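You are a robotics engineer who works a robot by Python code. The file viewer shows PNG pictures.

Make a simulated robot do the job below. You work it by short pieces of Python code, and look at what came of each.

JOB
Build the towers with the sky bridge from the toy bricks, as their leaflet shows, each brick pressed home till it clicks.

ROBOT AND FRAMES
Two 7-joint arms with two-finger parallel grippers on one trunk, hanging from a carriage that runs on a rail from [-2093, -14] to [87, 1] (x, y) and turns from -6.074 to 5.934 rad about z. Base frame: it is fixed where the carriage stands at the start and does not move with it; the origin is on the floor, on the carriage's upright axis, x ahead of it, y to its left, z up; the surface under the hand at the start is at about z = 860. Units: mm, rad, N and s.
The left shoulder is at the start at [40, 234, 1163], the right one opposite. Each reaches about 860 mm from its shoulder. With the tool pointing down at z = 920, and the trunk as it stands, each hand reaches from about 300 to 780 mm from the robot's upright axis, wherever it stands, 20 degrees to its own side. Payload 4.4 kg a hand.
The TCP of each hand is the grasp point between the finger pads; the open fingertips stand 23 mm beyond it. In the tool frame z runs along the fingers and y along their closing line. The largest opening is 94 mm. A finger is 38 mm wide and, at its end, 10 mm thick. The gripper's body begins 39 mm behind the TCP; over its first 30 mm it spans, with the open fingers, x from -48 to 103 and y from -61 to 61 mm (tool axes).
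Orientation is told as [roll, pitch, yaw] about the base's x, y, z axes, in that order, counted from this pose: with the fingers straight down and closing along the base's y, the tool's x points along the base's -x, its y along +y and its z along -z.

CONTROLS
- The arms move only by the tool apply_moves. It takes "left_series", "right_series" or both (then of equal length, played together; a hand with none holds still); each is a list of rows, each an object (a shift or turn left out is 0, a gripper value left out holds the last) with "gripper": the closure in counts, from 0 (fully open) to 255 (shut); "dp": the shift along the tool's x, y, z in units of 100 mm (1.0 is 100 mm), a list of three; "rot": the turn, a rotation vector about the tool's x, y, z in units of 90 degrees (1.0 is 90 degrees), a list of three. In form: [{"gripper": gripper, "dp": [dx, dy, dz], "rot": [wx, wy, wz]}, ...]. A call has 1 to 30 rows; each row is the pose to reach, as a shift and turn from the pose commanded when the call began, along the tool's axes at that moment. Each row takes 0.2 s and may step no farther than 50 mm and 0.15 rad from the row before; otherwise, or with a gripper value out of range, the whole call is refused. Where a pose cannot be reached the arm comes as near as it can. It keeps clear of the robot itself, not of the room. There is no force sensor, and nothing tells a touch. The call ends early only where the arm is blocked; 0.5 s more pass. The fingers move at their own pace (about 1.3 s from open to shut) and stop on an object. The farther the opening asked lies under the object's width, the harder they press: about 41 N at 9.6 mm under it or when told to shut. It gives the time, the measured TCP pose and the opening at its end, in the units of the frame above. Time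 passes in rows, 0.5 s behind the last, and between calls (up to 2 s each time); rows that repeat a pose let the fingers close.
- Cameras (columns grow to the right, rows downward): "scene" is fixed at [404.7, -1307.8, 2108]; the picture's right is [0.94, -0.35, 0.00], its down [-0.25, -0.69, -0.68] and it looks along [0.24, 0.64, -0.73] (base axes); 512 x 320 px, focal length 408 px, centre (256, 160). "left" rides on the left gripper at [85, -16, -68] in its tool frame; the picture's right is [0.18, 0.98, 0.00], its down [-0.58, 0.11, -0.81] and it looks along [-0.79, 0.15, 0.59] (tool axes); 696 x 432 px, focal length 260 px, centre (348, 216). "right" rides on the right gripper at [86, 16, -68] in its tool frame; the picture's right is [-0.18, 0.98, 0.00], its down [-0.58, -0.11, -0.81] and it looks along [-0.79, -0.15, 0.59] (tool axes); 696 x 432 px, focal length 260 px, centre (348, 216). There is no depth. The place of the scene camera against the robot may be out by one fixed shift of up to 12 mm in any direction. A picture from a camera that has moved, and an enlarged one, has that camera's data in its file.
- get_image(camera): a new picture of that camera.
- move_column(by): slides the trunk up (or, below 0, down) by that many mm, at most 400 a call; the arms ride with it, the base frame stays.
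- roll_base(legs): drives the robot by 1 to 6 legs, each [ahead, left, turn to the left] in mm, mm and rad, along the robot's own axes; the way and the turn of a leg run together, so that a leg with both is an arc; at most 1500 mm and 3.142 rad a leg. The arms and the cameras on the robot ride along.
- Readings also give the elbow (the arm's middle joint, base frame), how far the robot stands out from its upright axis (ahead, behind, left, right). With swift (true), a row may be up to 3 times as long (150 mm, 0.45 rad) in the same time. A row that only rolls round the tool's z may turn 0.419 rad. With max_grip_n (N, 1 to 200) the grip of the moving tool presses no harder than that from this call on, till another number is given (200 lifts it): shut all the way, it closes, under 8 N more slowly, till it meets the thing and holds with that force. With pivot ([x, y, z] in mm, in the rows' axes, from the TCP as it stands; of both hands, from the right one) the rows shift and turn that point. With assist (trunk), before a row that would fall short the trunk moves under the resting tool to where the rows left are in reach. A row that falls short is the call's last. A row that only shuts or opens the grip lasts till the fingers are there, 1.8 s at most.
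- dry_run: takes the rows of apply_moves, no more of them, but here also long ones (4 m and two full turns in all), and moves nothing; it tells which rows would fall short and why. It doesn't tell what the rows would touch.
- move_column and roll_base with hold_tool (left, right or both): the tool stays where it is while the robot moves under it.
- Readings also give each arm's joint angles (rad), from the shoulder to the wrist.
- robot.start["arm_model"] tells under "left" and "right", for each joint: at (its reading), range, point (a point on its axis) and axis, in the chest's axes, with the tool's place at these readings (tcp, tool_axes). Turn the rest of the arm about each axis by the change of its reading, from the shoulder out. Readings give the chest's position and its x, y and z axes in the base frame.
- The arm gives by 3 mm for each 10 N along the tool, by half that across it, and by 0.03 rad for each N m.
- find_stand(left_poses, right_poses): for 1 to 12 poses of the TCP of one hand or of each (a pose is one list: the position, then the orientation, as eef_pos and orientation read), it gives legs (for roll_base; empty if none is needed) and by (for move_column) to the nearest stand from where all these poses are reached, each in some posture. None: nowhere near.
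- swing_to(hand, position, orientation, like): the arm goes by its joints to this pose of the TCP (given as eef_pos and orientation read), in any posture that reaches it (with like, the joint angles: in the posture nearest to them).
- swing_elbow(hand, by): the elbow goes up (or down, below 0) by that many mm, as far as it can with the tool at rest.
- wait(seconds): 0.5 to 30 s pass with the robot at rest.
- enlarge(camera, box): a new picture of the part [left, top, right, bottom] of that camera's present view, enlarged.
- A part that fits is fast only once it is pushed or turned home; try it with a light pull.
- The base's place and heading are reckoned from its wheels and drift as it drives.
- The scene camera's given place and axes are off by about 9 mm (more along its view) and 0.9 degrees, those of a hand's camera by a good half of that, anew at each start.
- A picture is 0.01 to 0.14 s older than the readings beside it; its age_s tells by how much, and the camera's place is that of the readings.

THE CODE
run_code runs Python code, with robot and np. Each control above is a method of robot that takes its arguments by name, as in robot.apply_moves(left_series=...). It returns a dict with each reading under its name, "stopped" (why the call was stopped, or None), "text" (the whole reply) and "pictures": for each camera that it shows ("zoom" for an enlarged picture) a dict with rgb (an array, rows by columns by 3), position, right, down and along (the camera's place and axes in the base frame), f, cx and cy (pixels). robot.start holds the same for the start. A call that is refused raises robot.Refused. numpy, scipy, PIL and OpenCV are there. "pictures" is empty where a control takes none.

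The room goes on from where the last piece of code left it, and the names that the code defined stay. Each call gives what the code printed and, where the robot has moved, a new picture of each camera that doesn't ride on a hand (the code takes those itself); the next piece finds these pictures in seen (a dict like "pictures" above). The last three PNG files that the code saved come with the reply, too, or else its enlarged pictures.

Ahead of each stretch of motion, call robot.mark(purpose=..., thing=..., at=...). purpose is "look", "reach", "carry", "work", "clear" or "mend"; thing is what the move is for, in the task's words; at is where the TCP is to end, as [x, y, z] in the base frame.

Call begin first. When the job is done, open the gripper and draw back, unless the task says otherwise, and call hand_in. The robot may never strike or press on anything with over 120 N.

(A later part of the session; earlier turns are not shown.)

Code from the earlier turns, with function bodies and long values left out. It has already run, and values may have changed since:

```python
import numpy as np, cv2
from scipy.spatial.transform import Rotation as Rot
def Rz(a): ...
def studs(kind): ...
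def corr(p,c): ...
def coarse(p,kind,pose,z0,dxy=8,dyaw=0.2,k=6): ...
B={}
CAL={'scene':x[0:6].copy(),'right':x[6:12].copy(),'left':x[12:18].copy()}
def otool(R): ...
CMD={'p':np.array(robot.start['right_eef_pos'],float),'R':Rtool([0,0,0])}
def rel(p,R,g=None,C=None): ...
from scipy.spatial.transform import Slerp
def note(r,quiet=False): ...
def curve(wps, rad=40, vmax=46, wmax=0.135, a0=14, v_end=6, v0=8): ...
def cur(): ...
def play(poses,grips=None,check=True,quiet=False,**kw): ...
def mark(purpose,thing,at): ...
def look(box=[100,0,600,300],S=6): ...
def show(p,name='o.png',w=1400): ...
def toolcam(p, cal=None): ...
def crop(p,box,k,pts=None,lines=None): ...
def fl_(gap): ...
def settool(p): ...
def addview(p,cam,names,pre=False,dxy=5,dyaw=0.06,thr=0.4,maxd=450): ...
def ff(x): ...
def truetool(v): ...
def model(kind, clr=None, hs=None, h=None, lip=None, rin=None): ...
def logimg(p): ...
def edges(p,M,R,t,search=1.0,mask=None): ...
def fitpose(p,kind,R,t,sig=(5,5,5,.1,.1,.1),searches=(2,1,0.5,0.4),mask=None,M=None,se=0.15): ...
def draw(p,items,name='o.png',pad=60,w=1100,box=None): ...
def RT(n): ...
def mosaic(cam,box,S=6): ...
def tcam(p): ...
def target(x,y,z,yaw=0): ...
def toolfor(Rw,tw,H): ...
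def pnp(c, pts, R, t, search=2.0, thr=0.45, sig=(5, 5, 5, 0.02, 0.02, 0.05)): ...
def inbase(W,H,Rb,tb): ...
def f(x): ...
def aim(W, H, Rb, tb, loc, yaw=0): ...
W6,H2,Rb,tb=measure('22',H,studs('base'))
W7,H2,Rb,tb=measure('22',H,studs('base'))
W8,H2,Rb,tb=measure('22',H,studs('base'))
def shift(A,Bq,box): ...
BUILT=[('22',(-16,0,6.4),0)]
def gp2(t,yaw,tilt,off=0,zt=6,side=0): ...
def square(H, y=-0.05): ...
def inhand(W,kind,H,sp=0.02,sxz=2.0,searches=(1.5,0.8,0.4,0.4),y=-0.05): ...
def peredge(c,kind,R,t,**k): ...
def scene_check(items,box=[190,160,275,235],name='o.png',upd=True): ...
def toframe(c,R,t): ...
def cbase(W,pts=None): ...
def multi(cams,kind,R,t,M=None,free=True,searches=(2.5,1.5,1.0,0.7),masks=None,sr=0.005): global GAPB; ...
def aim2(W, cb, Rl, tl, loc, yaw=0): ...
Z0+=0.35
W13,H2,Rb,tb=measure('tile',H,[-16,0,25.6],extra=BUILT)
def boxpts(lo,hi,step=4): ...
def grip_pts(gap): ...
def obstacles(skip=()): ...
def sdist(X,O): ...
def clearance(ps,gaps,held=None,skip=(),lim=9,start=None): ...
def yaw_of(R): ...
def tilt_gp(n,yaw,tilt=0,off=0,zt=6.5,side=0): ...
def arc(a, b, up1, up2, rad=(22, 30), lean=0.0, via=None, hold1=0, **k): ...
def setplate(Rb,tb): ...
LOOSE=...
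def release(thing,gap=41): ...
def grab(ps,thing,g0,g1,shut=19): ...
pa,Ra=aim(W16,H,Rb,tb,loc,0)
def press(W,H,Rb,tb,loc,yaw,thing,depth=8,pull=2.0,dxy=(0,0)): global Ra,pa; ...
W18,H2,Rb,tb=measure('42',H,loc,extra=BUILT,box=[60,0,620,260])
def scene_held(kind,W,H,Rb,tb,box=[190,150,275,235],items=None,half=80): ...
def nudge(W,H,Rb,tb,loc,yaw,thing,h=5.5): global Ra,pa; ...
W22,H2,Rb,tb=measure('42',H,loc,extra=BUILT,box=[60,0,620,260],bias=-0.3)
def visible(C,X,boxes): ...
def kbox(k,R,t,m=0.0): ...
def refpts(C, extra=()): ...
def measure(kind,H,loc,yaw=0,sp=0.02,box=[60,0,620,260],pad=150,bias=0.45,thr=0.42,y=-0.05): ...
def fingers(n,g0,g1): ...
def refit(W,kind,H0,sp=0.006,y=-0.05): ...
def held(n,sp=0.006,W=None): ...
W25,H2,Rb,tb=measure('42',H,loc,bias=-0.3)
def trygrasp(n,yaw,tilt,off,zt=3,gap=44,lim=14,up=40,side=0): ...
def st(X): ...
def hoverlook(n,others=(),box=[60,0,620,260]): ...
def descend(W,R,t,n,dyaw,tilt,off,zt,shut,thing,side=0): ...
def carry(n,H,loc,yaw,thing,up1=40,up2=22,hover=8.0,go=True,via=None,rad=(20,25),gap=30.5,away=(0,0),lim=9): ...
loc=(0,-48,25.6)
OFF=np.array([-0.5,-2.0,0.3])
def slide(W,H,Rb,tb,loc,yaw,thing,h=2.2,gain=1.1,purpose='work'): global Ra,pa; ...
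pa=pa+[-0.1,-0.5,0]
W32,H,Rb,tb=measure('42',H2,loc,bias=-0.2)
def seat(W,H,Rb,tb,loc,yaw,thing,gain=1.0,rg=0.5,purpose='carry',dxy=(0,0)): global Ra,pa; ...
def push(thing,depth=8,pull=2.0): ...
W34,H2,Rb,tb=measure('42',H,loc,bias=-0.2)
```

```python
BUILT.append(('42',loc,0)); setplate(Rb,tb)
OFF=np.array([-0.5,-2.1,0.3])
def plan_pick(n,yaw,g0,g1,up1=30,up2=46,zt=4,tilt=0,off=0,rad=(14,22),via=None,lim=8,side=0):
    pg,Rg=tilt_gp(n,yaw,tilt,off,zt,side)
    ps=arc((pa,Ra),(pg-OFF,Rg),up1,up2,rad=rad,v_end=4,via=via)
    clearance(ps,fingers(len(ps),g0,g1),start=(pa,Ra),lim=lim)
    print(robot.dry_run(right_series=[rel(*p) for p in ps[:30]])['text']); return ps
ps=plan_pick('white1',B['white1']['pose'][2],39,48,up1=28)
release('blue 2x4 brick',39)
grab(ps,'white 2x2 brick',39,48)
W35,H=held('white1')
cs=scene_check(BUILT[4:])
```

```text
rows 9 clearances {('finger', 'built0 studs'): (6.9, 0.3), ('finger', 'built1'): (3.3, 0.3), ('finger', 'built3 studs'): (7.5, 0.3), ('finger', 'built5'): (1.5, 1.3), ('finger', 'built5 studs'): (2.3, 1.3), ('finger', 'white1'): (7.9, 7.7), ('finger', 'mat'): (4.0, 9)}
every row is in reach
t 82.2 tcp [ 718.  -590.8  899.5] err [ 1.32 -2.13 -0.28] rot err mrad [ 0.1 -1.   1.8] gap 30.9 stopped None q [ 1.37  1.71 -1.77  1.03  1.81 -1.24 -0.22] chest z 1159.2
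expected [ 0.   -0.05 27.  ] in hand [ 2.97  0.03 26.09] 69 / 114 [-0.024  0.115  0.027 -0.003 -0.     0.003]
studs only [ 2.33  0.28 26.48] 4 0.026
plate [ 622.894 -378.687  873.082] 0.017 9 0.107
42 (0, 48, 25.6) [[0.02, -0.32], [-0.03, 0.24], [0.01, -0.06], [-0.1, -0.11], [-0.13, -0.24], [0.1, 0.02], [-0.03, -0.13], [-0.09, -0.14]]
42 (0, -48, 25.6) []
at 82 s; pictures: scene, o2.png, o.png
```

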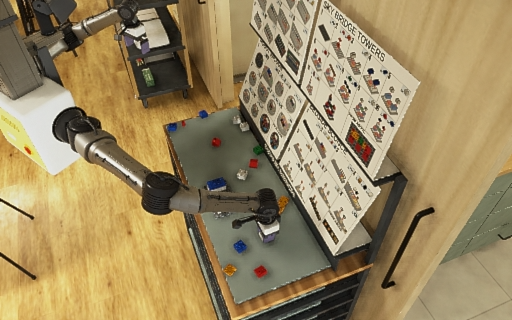

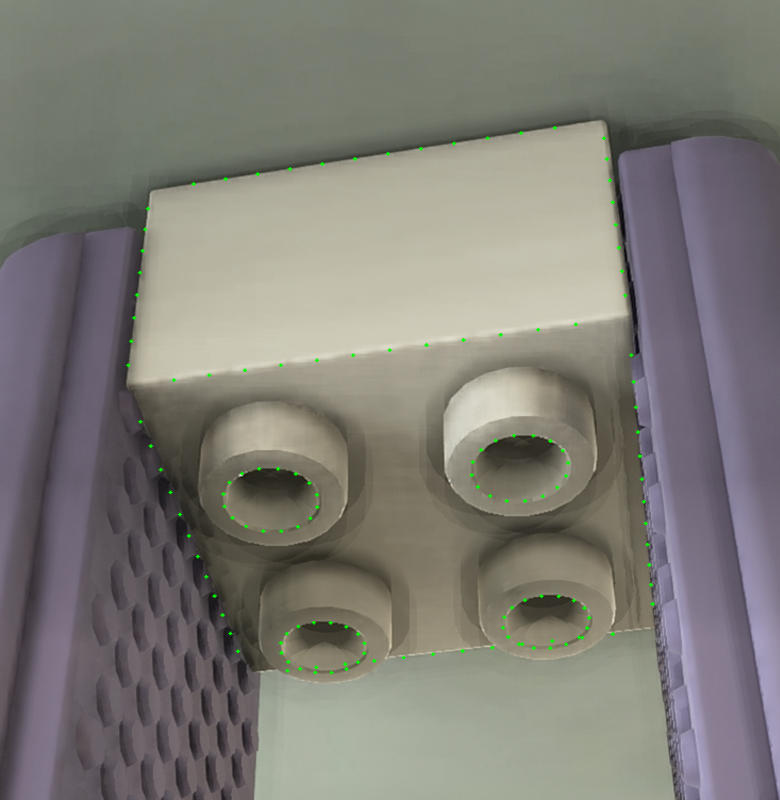

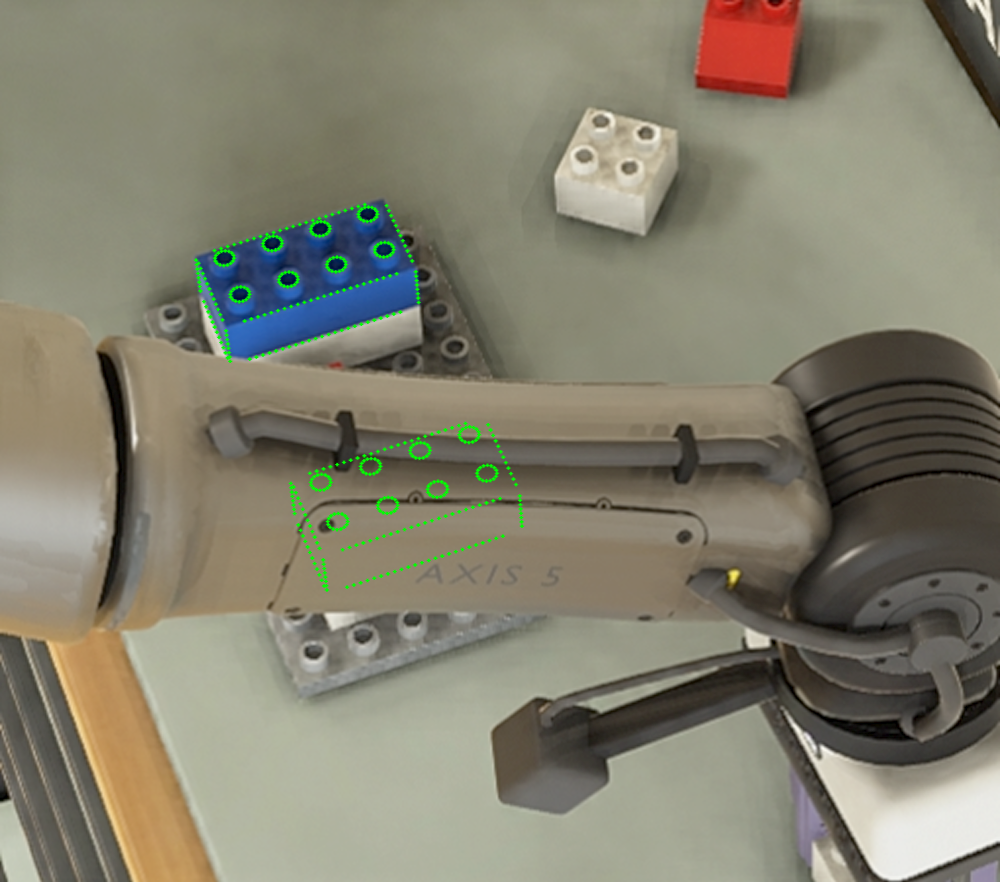

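```python
Ho=(W8['Rt'].T@Rz(0.022),np.array([1.67,-0.05,34.6]))
for W in (W6,W7,W8):
    c=corr(W,CAL['right']); Rb_,tb_,i1=pnp(c,studs('base'),Rz(0.023),np.array([623,-377,873.5]),search=3)
    H_,i2=inhand(W,'22',Ho,sp=0.02,sxz=1.5); R1,t1,i=pnp(tcam(W),studs('22'),*H_,search=1.2,thr=0.35,sig=[.2,3,3,.003,.003,.003])
    print(inbase(W,H_,Rb_,tb_)[0],inbase(W,(R1,t1),Rb_,tb_)[0])
loc=(16,-48,44.8)
carry('white1',H,loc,0,'white 2x2 brick',up1=70,up2=18,rad=(25,16))
W36,H1,Rb,tb=measure('22',H,loc,bias=0)
r=robot.wait(seconds=1.0); note(r)
W37,H1,Rb,tb=measure('22',H,loc,bias=0)
out,d=scene_held('22',W37,H1,Rb,tb,half=55)
```

```text
[-15.949   0.177   8.866] [-16.043  -1.037   8.337]
[-16.     -0.07    6.431] [-16.054  -0.899   6.084]
[-16.01   -0.141   6.418] [-16.056  -0.983   6.065]
tool [ 642.687 -426.484  943.968] [0.003 0.    0.014]
rows 12 clearances {('finger', 'mat'): (8.6, 0.3), ('brick', 'mat'): (5.5, 0.3), ('brick', 'built5 studs'): (3.9, 12), ('finger', 'built5 studs'): (7.4, 12), ('brick', 'built5'): (8.0, 12)}
t 84.8 tcp [ 642.2 -424.7  951.5] err [-0.99 -0.32 -0.17] rot err mrad [ 1.8 -4.1  5.7] gap 30.9 stopped None q [ 1.42  1.93 -1.62  1.84  1.58 -1.37  0.44] chest z 1162.0
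plate [ 623.6 -379.3  872.7] [ 0.004 -0.003  0.019] {'n': 21, 'med': 0.032, 'mx': 0.38} of 33 sd [0.024 0.02  0.037]
in hand [ 2.84 -0.02 26.4 ] shift [ 0.176  0.051 -0.311 -0.002  0.004  0.002] 75 / 110 sd [0.126 0.051 0.134]
BRICK - TARGET [-0.47  1.12  7.73] [-0.001  0.003  0.003] pic tcp-cmd [-0.6 -1.8 -0.2]
t 85.8 tcp [ 642.2 -424.6  951.6] err [-0.99 -0.22 -0.07] rot err mrad [ 1.8 -4.1  5.7] gap 30.9 stopped None q [ 1.42  1.93 -1.62  1.84  1.58 -1.37  0.44] chest z 1162.0
plate [ 623.6 -379.2  872.7] [ 0.004 -0.003  0.019] {'n': 21, 'med': 0.024, 'mx': 0.36} of 33 sd [0.024 0.02  0.038]
in hand [ 2.84 -0.02 26.39] shift [ 0.173  0.048 -0.308 -0.002  0.004  0.002] 78 / 112 sd [0.126 0.051 0.134]
BRICK - TARGET [-0.49  1.27  7.79] [-0.001  0.003  0.004] pic tcp-cmd [-0.6 -1.5 -0.1]
scene plate [ 622.79 -378.79  873.08] 17 0.054
farther along the hand camera ray by []
at 86 s; pictures: scene, o.png, o2.png
```

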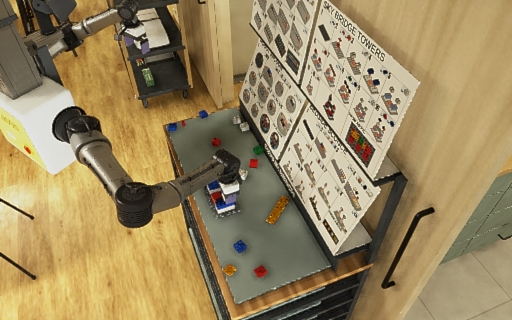

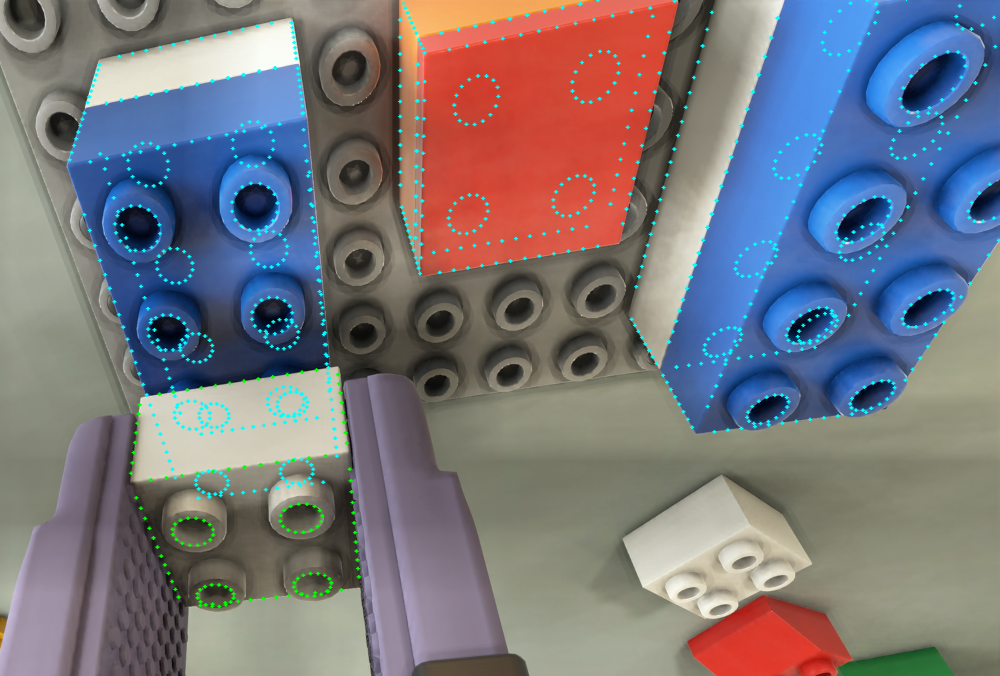

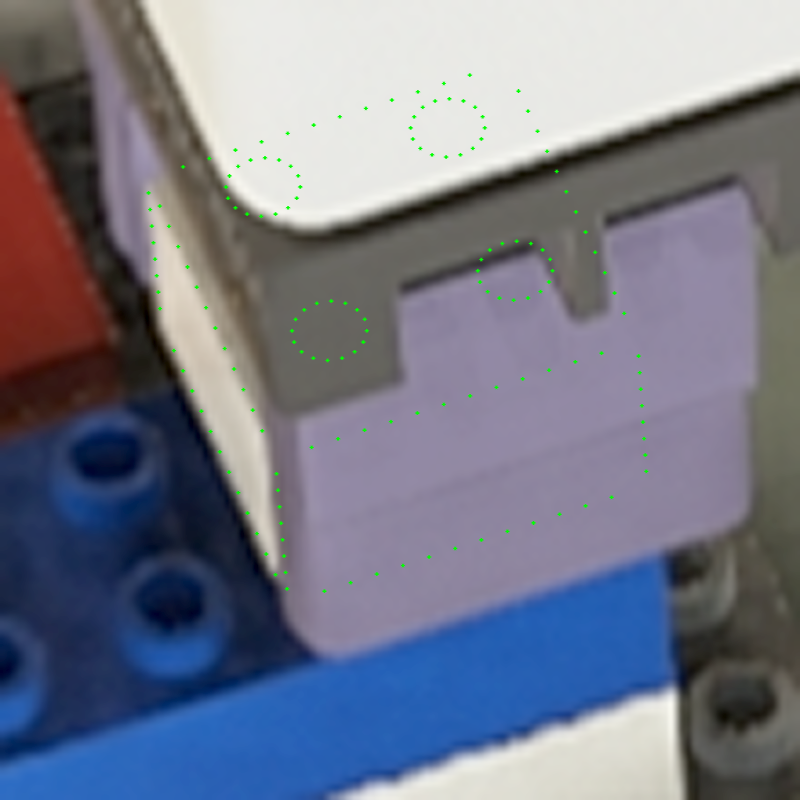

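```python
H=H1
seat(W37,H,Rb,tb,loc,0,'white 2x2 brick',gain=0.72)
W38,H2,Rb,tb=measure('22',H,loc,bias=0)
```

```text
correction [ 0.34 -0.9  -7.79]
t 86.9 tcp [ 643.5 -428.5  947.6] err [-0.03 -3.22  1.52] rot err mrad [2.4 1.4 2.6] gap 30.9 stopped None q [ 1.42  1.93 -1.62  1.83  1.58 -1.36  0.44] chest z 1162.1
plate [ 623.5 -378.7  872. ] [ 0.004 -0.003  0.023] {'n': 20, 'med': 0.027, 'mx': 0.35} of 33 sd [0.026 0.019 0.042]
in hand [ 2.86 -0.01 26.32] shift [-0.031  0.062  0.074 -0.002 -0.001  0.001] 75 / 115 sd [0.131 0.053 0.142]
BRICK - TARGET [-0.26 -0.07  3.91] [ 0.001  0.005 -0.008] pic tcp-cmd [-0.5 -1.4  0.9]
at 87 s; pictures: scene, o.png
```

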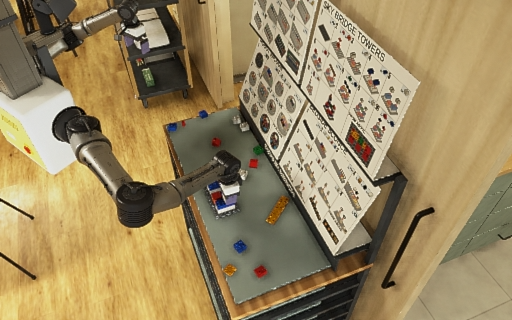

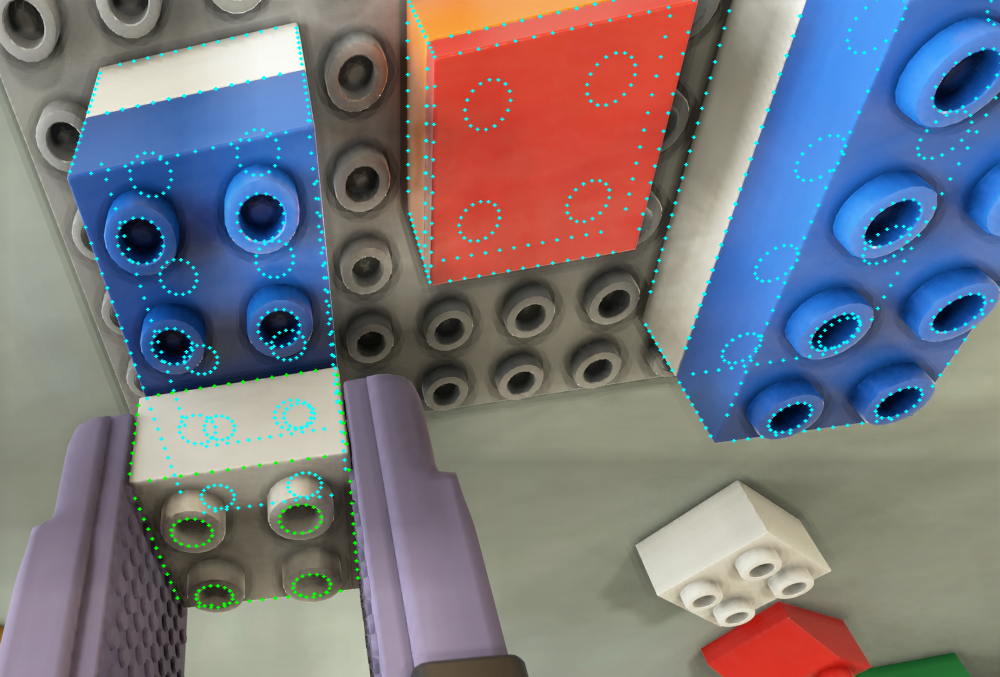

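```python
push('white 2x2 brick',depth=8)
W39,H2,Rb,tb=measure('22',H,loc,bias=0)
```

```text
t 88.6 tcp [ 642.4 -426.2  945.4] err [-1.13 -0.92 -0.48] rot err mrad [ 0.4 -1.6  0.6] gap 30.9 stopped None q [ 1.42  1.93 -1.62  1.84  1.57 -1.36  0.44] chest z 1158.4
plate [ 622.5 -378.4  874. ] [ 0.004 -0.002  0.022] {'n': 19, 'med': 0.028, 'mx': 0.38} of 33 sd [0.03  0.02  0.046]
in hand [ 2.76 -0.05 26.46] shift [ 0.077  0.022 -0.065 -0.002 -0.     0.001] 78 / 111 sd [0.124 0.05  0.13 ]
BRICK - TARGET [-0.13 -0.16  0.31] [-0.001  0.004 -0.009] pic tcp-cmd [-1.4 -1.2 -0.5]
at 89 s; pictures: scene, o.png
```

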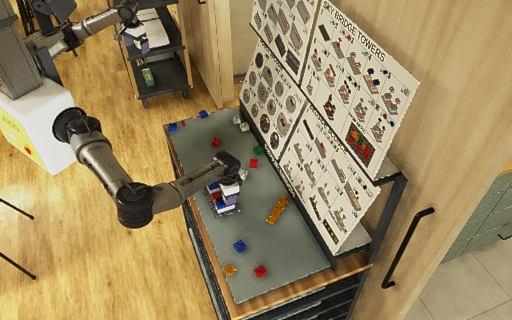

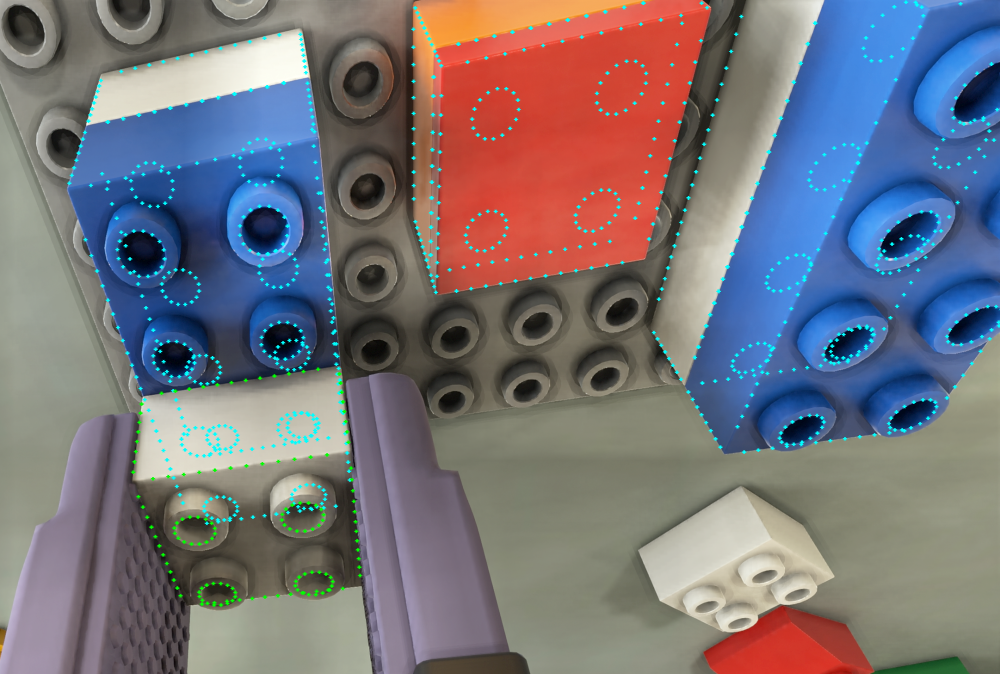

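```python
BUILT.append(('22',loc,0)); B['base']['pose']=np.array([622.8,-378.7,0.018])
OFF=np.array([-0.6,-1.6,0.0])
ps=plan_pick('white2',B['white2']['pose'][2]-np.pi/2,40,48,up1=36,up2=75,rad=(8,30),zt=4.5)
release('white 2x2 brick',40)
grab(ps,'white 2x2 brick',40,48)
W40,H=held('white2')
cs=scene_check(BUILT[4:],box=[190,150,275,235])
```

```text
rows 11 clearances {('finger', 'built5 studs'): (7.6, 0.3), ('finger', 'built6'): (3.8, 0.3), ('finger', 'built6 studs'): (6.7, 1.3), ('finger', 'mat'): (4.5, 11)}
every row is in reach
t 93.0 tcp [ 739.3 -301.1  902.2] err [ 2.03 -0.63  1.62] rot err mrad [ 0.   0.  -0.8] gap 30.5 stopped None q [ 1.26  1.53 -1.52  1.66  1.54 -1.31  1.38] chest z 1158.6
expected [ 0.   -0.05 27.5 ] in hand [-1.17 -0.01 28.49] 73 / 110 [ 0.058 -0.021 -0.015 -0.001  0.002  0.003]
studs only [-0.78 -0.06 28.16] 1 0.001
plate [ 623.302 -378.881  873.083] 0.0203 24 0.093
42 (0, 48, 25.6) [[0.08, -0.18], [0.17, 0.0], [0.23, 0.33], [0.07, -0.29], [0.23, 0.13], [0.15, 0.01], [0.14, -0.09]]
42 (0, -48, 25.6) [[-0.12, 0.06], [0.04, 0.08], [0.03, 0.09], [0.11, 0.06]]
22 (16, -48, 44.8) [[0.05, 0.07], [0.2, 0.15], [0.14, 0.08], [0.27, 0.12]]
at 93 s; pictures: scene, o2.png, o.png
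```

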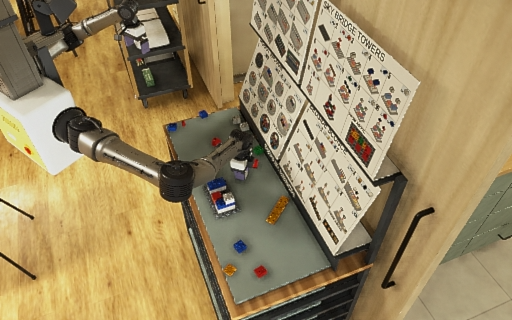

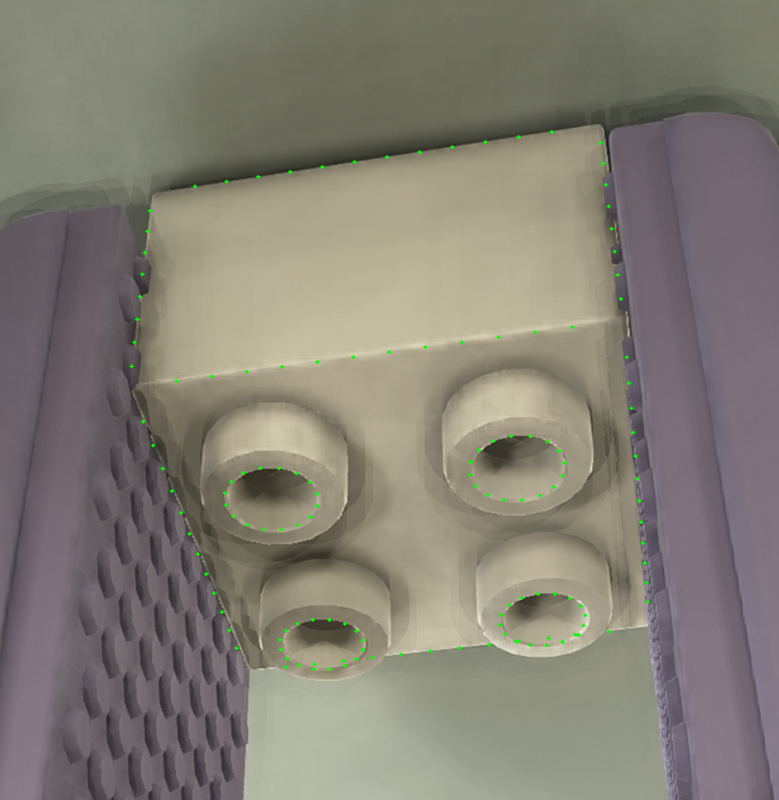

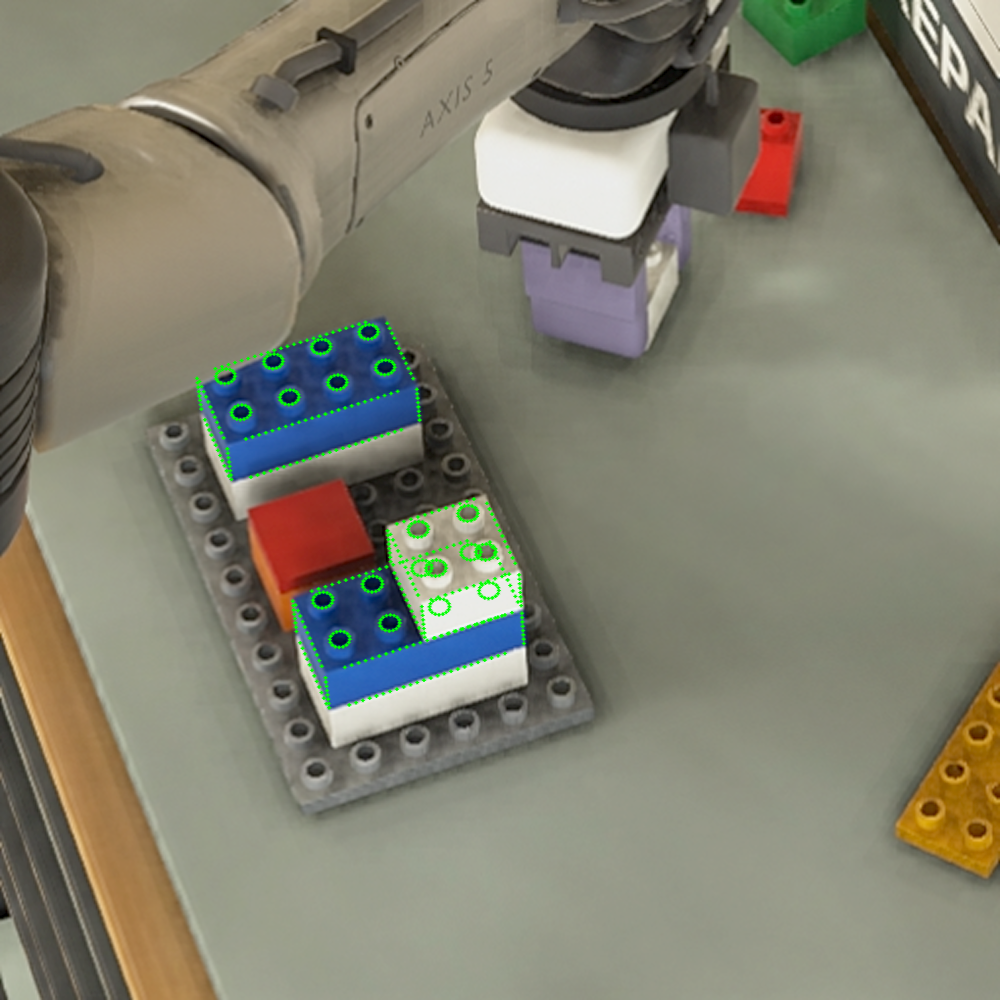

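```python
ROUT=4.72
def model_h(kind,R,t,sides=True,outer=True):
    M=model(kind); X=M[0]@R.T+t; hw=np.abs(X[:,1]).max()
    side=(np.abs(X[:,1])>hw-0.6)&(M[4]==0)
    bad=side&((X[:,0]<19.5)&(X[:,2]<21.0)) if sides else side
    M=[m[~bad] for m in M]
    if outer and len(studs(kind)):
        Z=np.array([0,0,1.]); ex=[]
        for S in studs(kind):
            for a in np.arange(24)/24*2*np.pi:
                e=np.array([np.cos(a),np.sin(a),0])
                if abs((R@e)[1])>0.8: ex.append((S+e*ROUT,np.array([-e[1],e[0],0]),Z,Z,0))
        M=[np.concatenate([M[k],np.array([o[k] for o in ex])]) for k in range(5)]
    return M
def inhand2(W,kind,H,sp=0.006,**k):
    R,t=square(H,0.0); j=np.abs(R[1]).argmax(); sig=[2,2,2,0.004,0.004,0.004]; sig[j]=0.12; sig[3+j]=sp
    R,t,i=fitpose(tcam(W),kind,R,t,sig=sig,searches=(0.6,0.4,0.3),M=model_h(kind,R,t,**k)); return (R,t),i
KN=[('orange',W7,'22',(-16,0,6.4),0),('orange',W8,'22',(-16,0,6.4),0),('whiteL1',W18,'42',(0,48,6.4),0),('whiteL2',W22,'42',(0,-48,6.4),0),('blueL2',W25,'42',(0,48,25.6),0),('blueL1',W34,'42',(0,-48,25.6),0),('white1',W39,'22',(16,-48,44.8),0),('tile',W13,'tile',(-16,0,25.6),0)]
for n,W,kind,l,y in KN:
    c=corr(W,CAL['right']); pts=np.vstack([studs('base')]+[studs(k)@Rz(y).T+l_ for k,l_,y in BUILT if l_[2]<l[2] and l[2]>20 and l_[2]>20])
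    pose,s=coarse(c,'base',B['base']['pose'],Z0+2,dxy=5,dyaw=0.02) if False else (B['base']['pose'],0)
    Rb_,tb_,i1=pnp(c,pts,Rz(0.022),np.array([623.5,-378,874.5]),search=3.4,sig=(5,5,5,.004,.004,.05))
    Ht=(W['Rt'].T@Rb_,W['Rt'].T@(tb_+Rb_@np.array(l)-W['tcp'])); d=Ht[1]-tcam(W)['position']; d/=np.linalg.norm(d); o=[]
    for kw in (dict(sides=True,outer=True),dict(sides=False,outer=True),dict(sides=True,outer=False)):
        H_,i=inhand2(W,kind,Ht,**kw); o.append(round(float((H_[1]-Ht[1])@d),2))
    H_,i=inhand(W,kind,Ht,sp=0.006); print(n,i1['n'],o,'old',round(float((H_[1]-Ht[1])@d),2))
for kw in (dict(sides=True,outer=True),dict(sides=False,outer=True),dict(sides=True,outer=False)): print(inhand2(W40,'22',H,**kw)[0][1])
```

```text
orange 1 [0.91, 1.22, 0.68] old 1.0
orange 33 [-0.09, 0.06, -0.17] old 0.08
whiteL1 26 [-0.09, -0.01, -0.14] old -0.04
whiteL2 9 [-0.35, -0.28, -0.75] old -0.67
blueL2 15 [0.01, 0.06, 0.04] old 0.01
blueL1 13 [-0.2, -0.08, -0.42] old -0.22
white1 19 [-0.38, -0.26, -0.71] old -0.32
tile 32 [-1.11, -1.04, -1.11] old 0.36
[-1.108  0.034 28.441]
[-1.133  0.046 28.466]
[-1.116 -0.003 28.443]
at 93 s; pictures: none, as the robot has not moved
```

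```python
inhand_old=inhand
def inhand(W,kind,H,sp=0.02,sxz=2.0,searches=(1.5,0.8,0.4,0.4),y=0.0):
    H1,i=inhand_old(W,kind,H,sp=sp,sxz=sxz,searches=searches,y=0.0)
    if len(studs(kind))<2: return H1,i
    R,t=square(H,0.0); j=np.abs(R[1]).argmax(); sig=[2,2,2,0.004,0.004,0.004]; sig[j]=0.12; sig[3+j]=sp
    H2,i2=inhand2(W,kind,H1,sp=0.004,sides=False,outer=True); i2['x']=np.round(np.concatenate([H2[1]-H[1],Rot.from_matrix(H2[0]@H[0].T).as_rotvec()]),3)
    return H2,i2
def carry(n,H,loc,yaw,thing,up1=40,up2=22,hover=8.0,go=True,via=None,rad=(20,25),gap=30.5,away=(0,0),lim=9,tail=1.0,u=None):
    Rw,tw=target(*loc,yaw); pt,Rt=toolfor(Rw,tw,H); ph=pt+[0,0,hover]-OFF; c=cur()
    if u is None: u=(c[0] if via is None else np.asarray(via,float))-ph
    u=np.array([u[0],u[1],0.]); u*=tail/np.linalg.norm(u)
    w=[c,(c[0]+[away[0],away[1],up1],c[1])]
    if via is not None: w.append((np.asarray(via,float),Slerp([0,1],Rot.from_matrix(np.array([c[1],Rt])))(0.5).as_matrix()))
    w+=[(ph+[0,0,up2+3]+u*20,Rt),(ph+[0,0,9]+u*7,Rt)]
    ps=curve(w,rad=[rad[0]]+([60] if via is not None else [])+[rad[1]],v_end=8)+[(ph+[0,0,z]+u*s,Rt) for z,s in((4.5,3),(2,1.1),(0.7,0.3),(0,0))]
    print('tool',pt,otool(Rt)); clearance(ps,gap,held=(B[n]['kind'],H),skip=(n,),lim=lim)
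    if go:
        LOOSE.remove(n); mark('carry',thing,pt); play(ps)
    return ps
H,i=inhand(W40,'22',H,sp=0.006)
loc=(16,48,44.8)
carry('white2',H,loc,0,'white 2x2 brick',up1=72,up2=18,rad=(25,16))
W41,H,Rb,tb=measure('22',H,loc,bias=-0.2)
out,d=scene_held('22',W41,H,Rb,tb,half=55)
```

```text
tool [ 638.194 -329.551  946.342] [ 0.003  0.004 -1.553]
rows 15 clearances {('finger', 'mat'): (9.0, 0.3), ('brick', 'mat'): (3.4, 0.3), ('brick', 'built4 studs'): (3.9, 15), ('brick', 'built4'): (8.0, 15)}
t 96.3 tcp [ 639.  -328.7  954. ] err [ 0.21 -0.75 -0.34] rot err mrad [ 2.2 -2.4  3.3] gap 30.4 stopped None q [ 1.44  1.82 -1.6   2.01  1.53 -1.4   2.3 ] chest z 1161.4
plate [ 623.5 -378.9  873.1] [-0.002 -0.003  0.024] {'n': 11, 'med': 0.022, 'mx': 0.3} of 16 sd [0.022 0.032 0.053]
in hand [-0.95  0.07 28.31] shift [ 0.179  0.024 -0.144 -0.001  0.001 -0.001] 93 / 133 sd [0.053 0.142 0.135]
BRICK - TARGET [-0.76 -0.69  7.54] [0.005 0.    0.001] pic tcp-cmd [-1.6 -2.3 -0.5]
scene plate [ 623.3  -378.9   873.08] 23 0.091
farther along the hand camera ray by []
at 96 s; pictures: scene, o.png, o2.png
```

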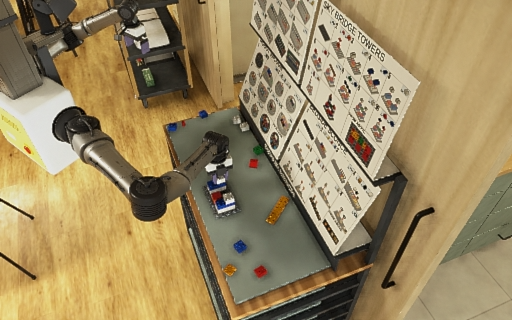

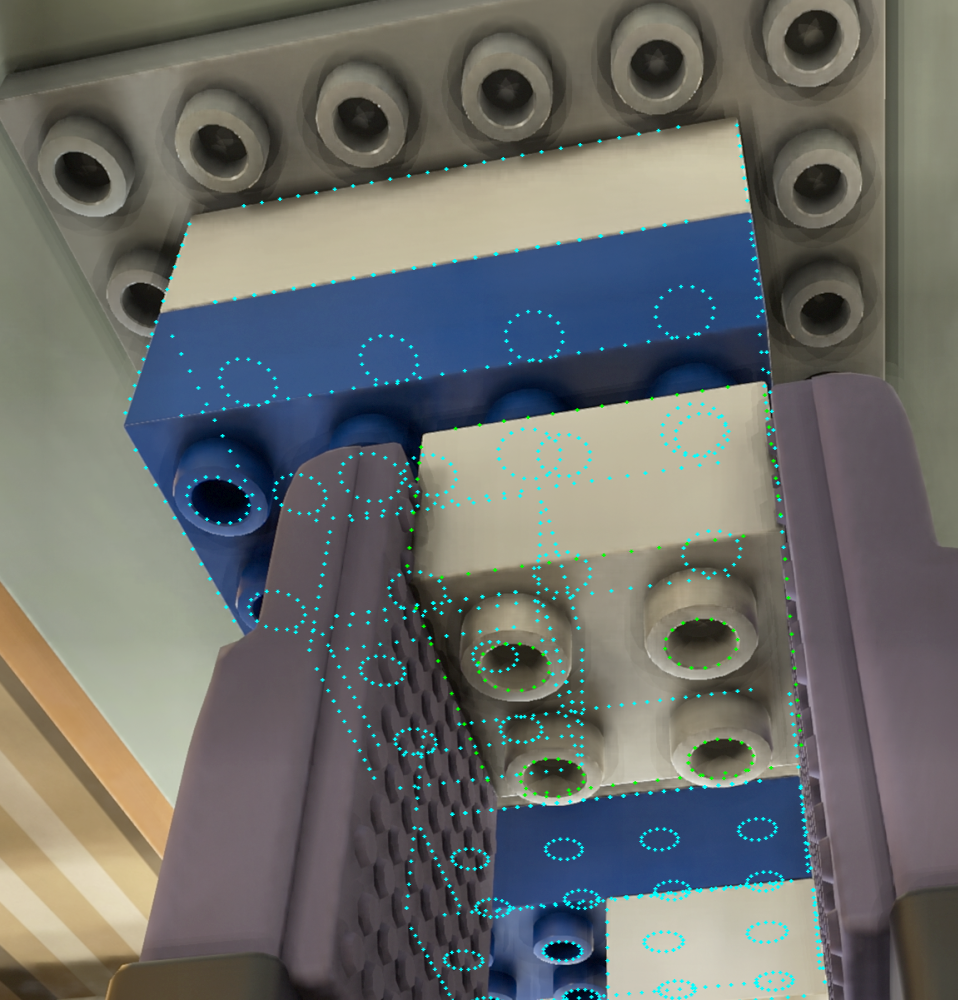

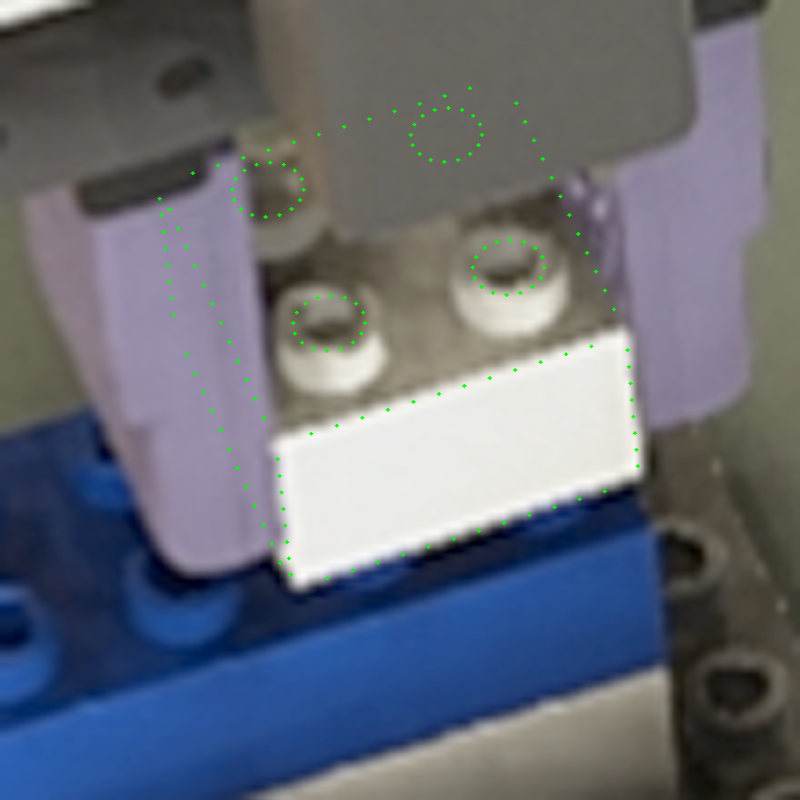

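```python
seat(W41,H,Rb,tb,loc,0,'white 2x2 brick',gain=0.68)
W42,H2,Rb,tb=measure('22',H,loc,bias=-0.1)
```

```text
correction [ 0.52  0.54 -7.54]
t 97.4 tcp [ 639.9 -329.9  950.9] err [ 0.59 -2.49  1.9 ] rot err mrad [ 4.5 -2.2  3.8] gap 30.4 stopped None q [ 1.43  1.82 -1.61  2.01  1.53 -1.39  2.3 ] chest z 1161.5
plate [ 624.3 -378.   874.2] [-0.    -0.002  0.024] {'n': 11, 'med': 0.032, 'mx': 0.22} of 16 sd [0.026 0.034 0.053]
in hand [-0.95  0.07 28.32] shift [ 0.137  0.004 -0.14  -0.     0.     0.   ] 94 / 134 sd [0.053 0.141 0.134]
BRICK - TARGET [-0.08 -0.08  3.51] [ 0.003 -0.001 -0.001] pic tcp-cmd [-0.6 -1.4  2. ]
at 97 s; pictures: scene, o.png
```

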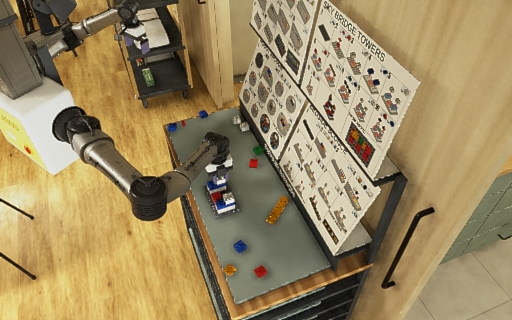

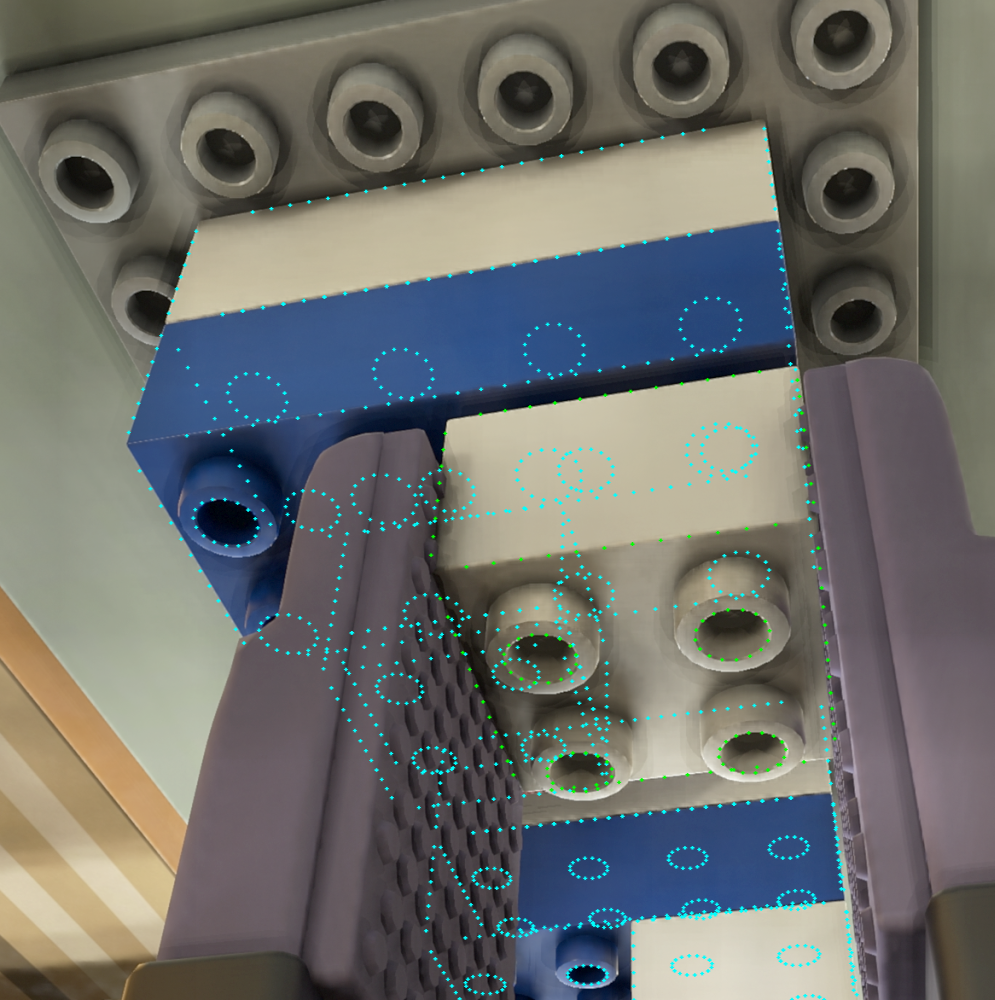

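```python
push('white 2x2 brick',depth=9)
W43,H2,Rb,tb=measure('22',H,loc,bias=-0.1)
```

```text
t 99.1 tcp [ 639.3 -330.1  948.7] err [-0.01 -2.69 -0.1 ] rot err mrad [ 5.6 -3.2  3.8] gap 30.4 stopped None q [ 1.42  1.82 -1.6   2.01  1.53 -1.38  2.3 ] chest z 1161.3
plate [ 624.8 -378.6  876. ] [ 0.001 -0.006  0.026] {'n': 10, 'med': 0.036, 'mx': 0.2} of 16 sd [0.028 0.051 0.097]
in hand [-1.05  0.07 28.38] shift [ 0.031  0.004 -0.075  0.    -0.     0.   ] 90 / 135 sd [0.055 0.146 0.139]
BRICK - TARGET [-0.12 -0.01 -0.12] [ 0.001  0.002 -0.002] pic tcp-cmd [-0.5 -1.9  0.5]
at 99 s; pictures: scene, o.png
```

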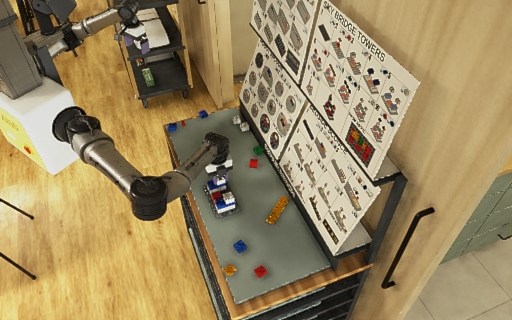

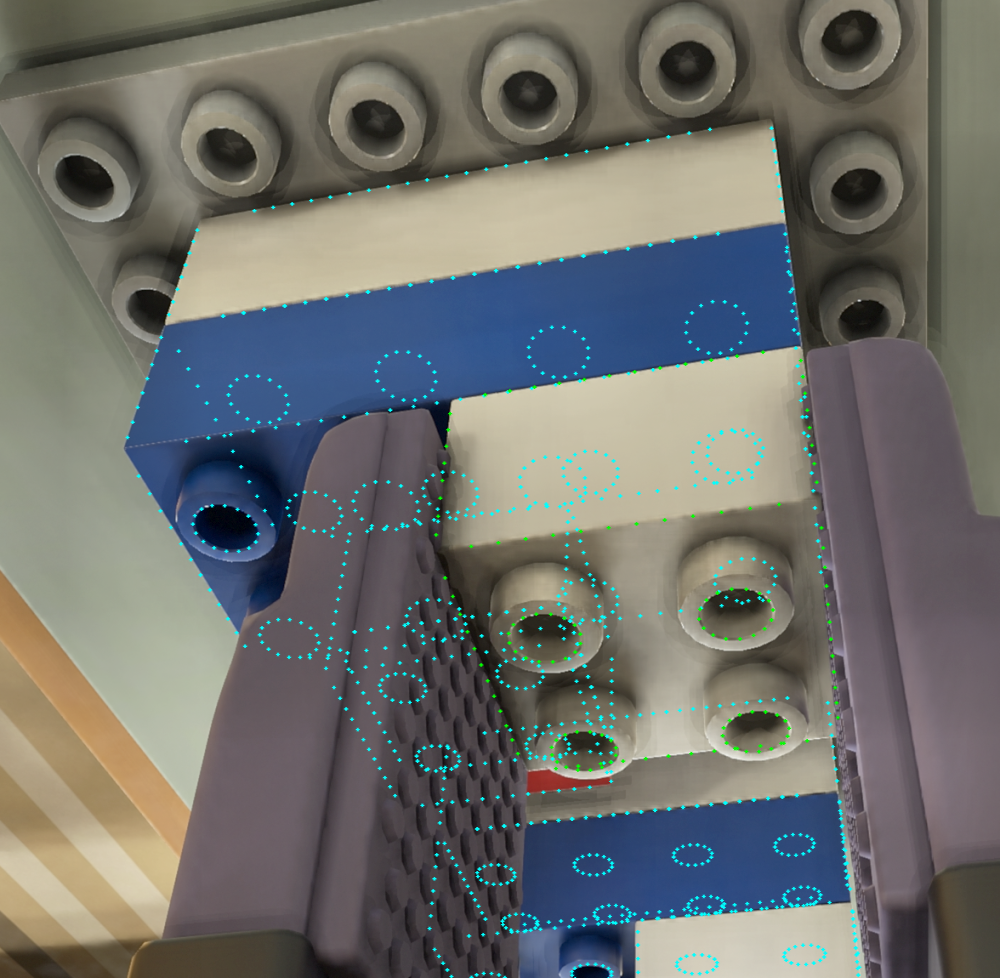

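```python
BUILT.append(('22',loc,0)); B['base']['pose']=np.array([623.6,-378.9,0.023])
B['slope1']['pose']=np.array([650.2,-709.6,-1.36])
ps=plan_pick('slope1',B['slope1']['pose'][2],40,46,up1=42,up2=60,rad=(10,30),zt=3,off=6.5,via=[640,-520,985])
```

```text
rows 13 clearances {('finger', 'built4 studs'): (6.5, 0.3), ('finger', 'built7'): (4.0, 0.3), ('finger', 'built7 studs'): (6.9, 0.3), ('finger', 'slope1'): (7.4, 13), ('finger', 'mat'): (3.0, 13)}
every row is in reach
at 99 s; pictures: scene
```

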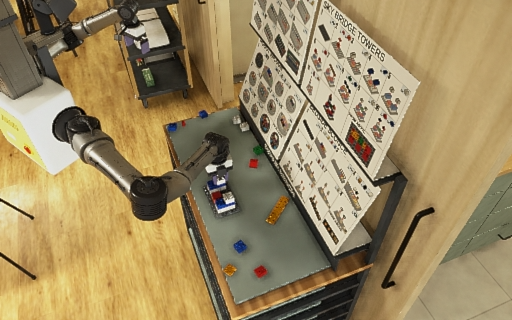

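```python
release('white 2x2 brick',40)
grab(ps,'red slope brick',40,46)
W44,H=held('slope1')
print(inhand_old(W44,'slope',H,sp=0.006,y=0)[0][1])
cs=scene_check(BUILT[6:],box=[190,150,275,235])
```

```text
t 103.8 tcp [ 650.6 -703.1  897.2] err [ 1.16 -1.46 -1.88] rot err mrad [0. 0. 3.] gap 30.7 stopped None q [ 1.53  1.77 -2.    0.76  1.93 -1.26  0.83] chest z 1160.4
expected [-6.5  -0.05 26.  ] in hand [-5.73  0.08 25.05] 71 / 97 [-0.014 -0.003  0.008  0.    -0.001 -0.   ]
studs only [-6.61 -0.02 25.58] 2 0.002
[-5.702  0.052 25.008]
plate [ 623.106 -378.441  873.082] 0.0248 22 0.062
22 (16, -48, 44.8) [[0.0, 0.03], [0.12, 0.09], [0.08, -0.07], [0.06, -0.02]]
22 (16, 48, 44.8) [[0.3, -0.22], [0.08, 0.05], [0.21, -0.08], [0.15, 0.06]]
at 104 s; pictures: scene, o2.png, o.png
```

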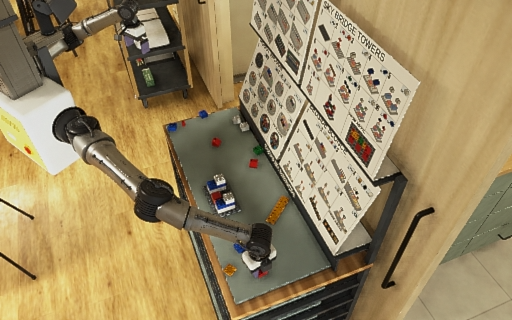

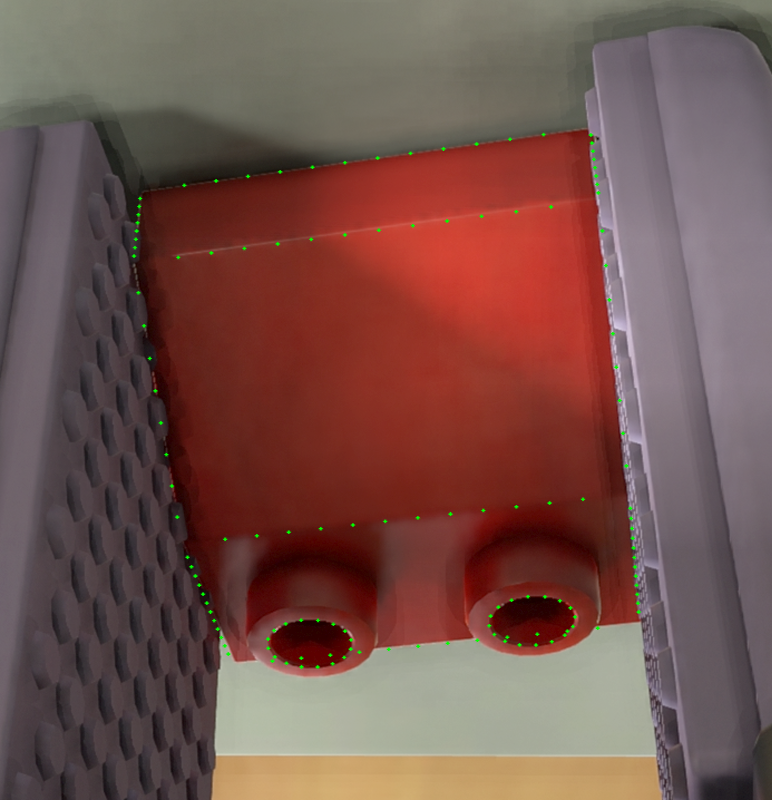

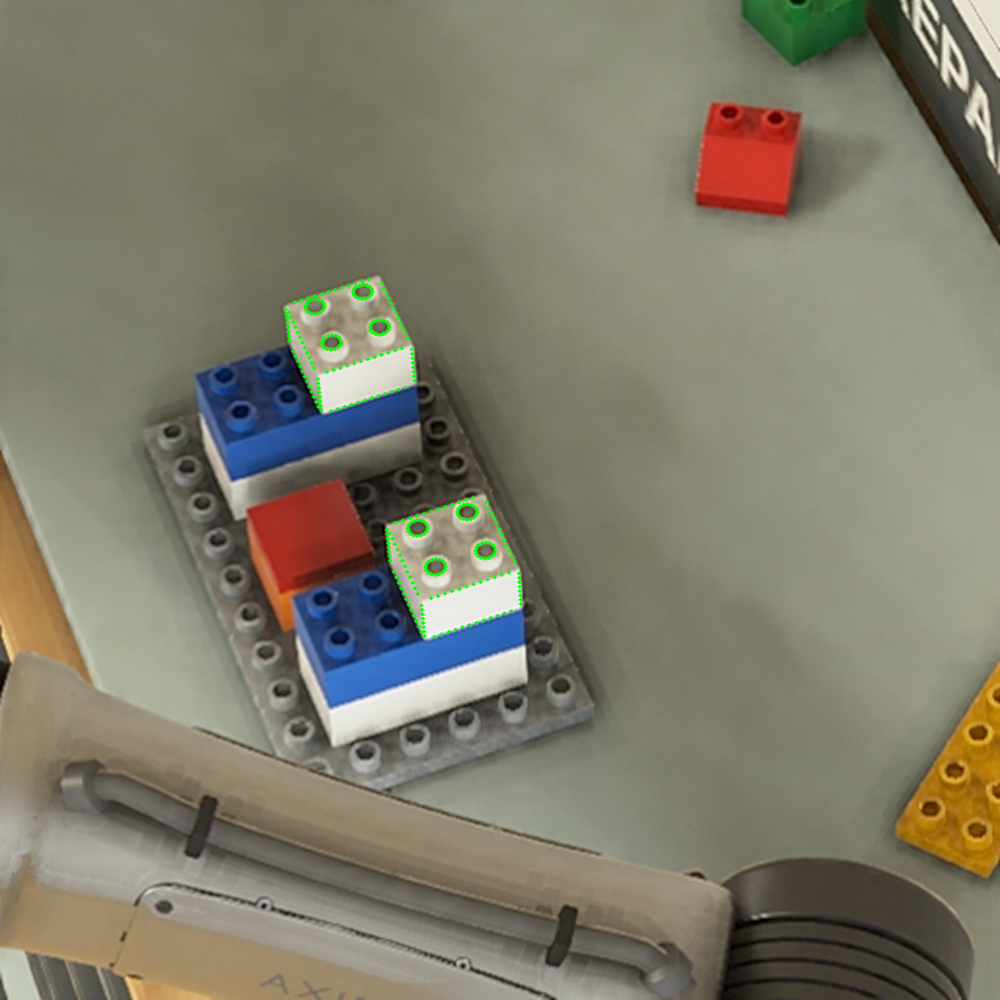

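```python
loc=(-16,-48,44.8)
hl=(-17.4,-48,44.8)
ps=carry('slope1',H,hl,0,'red slope brick',up1=62,up2=14,rad=(25,16),via=[575,-490,962],u=[-1,-0.45],go=False)
```

```text
tool [ 601.246 -427.09   942.943] [0.    0.003 0.025]
rows 19 clearances {('finger', 'mat'): (7.5, 0.3), ('brick', 'mat'): (5.4, 0.3), ('brick', 'built6'): (2.2, 19), ('finger', 'built6'): (4.5, 19), ('brick', 'built5 studs'): (4.0, 19), ('brick', 'built6 studs'): (5.1, 19), ('finger', 'built5 studs'): (6.5, 19), ('finger', 'built6 studs'): (7.8, 19), ('brick', 'built5'): (8.0, 19)}
at 104 s; pictures: none, as the robot has not moved
```

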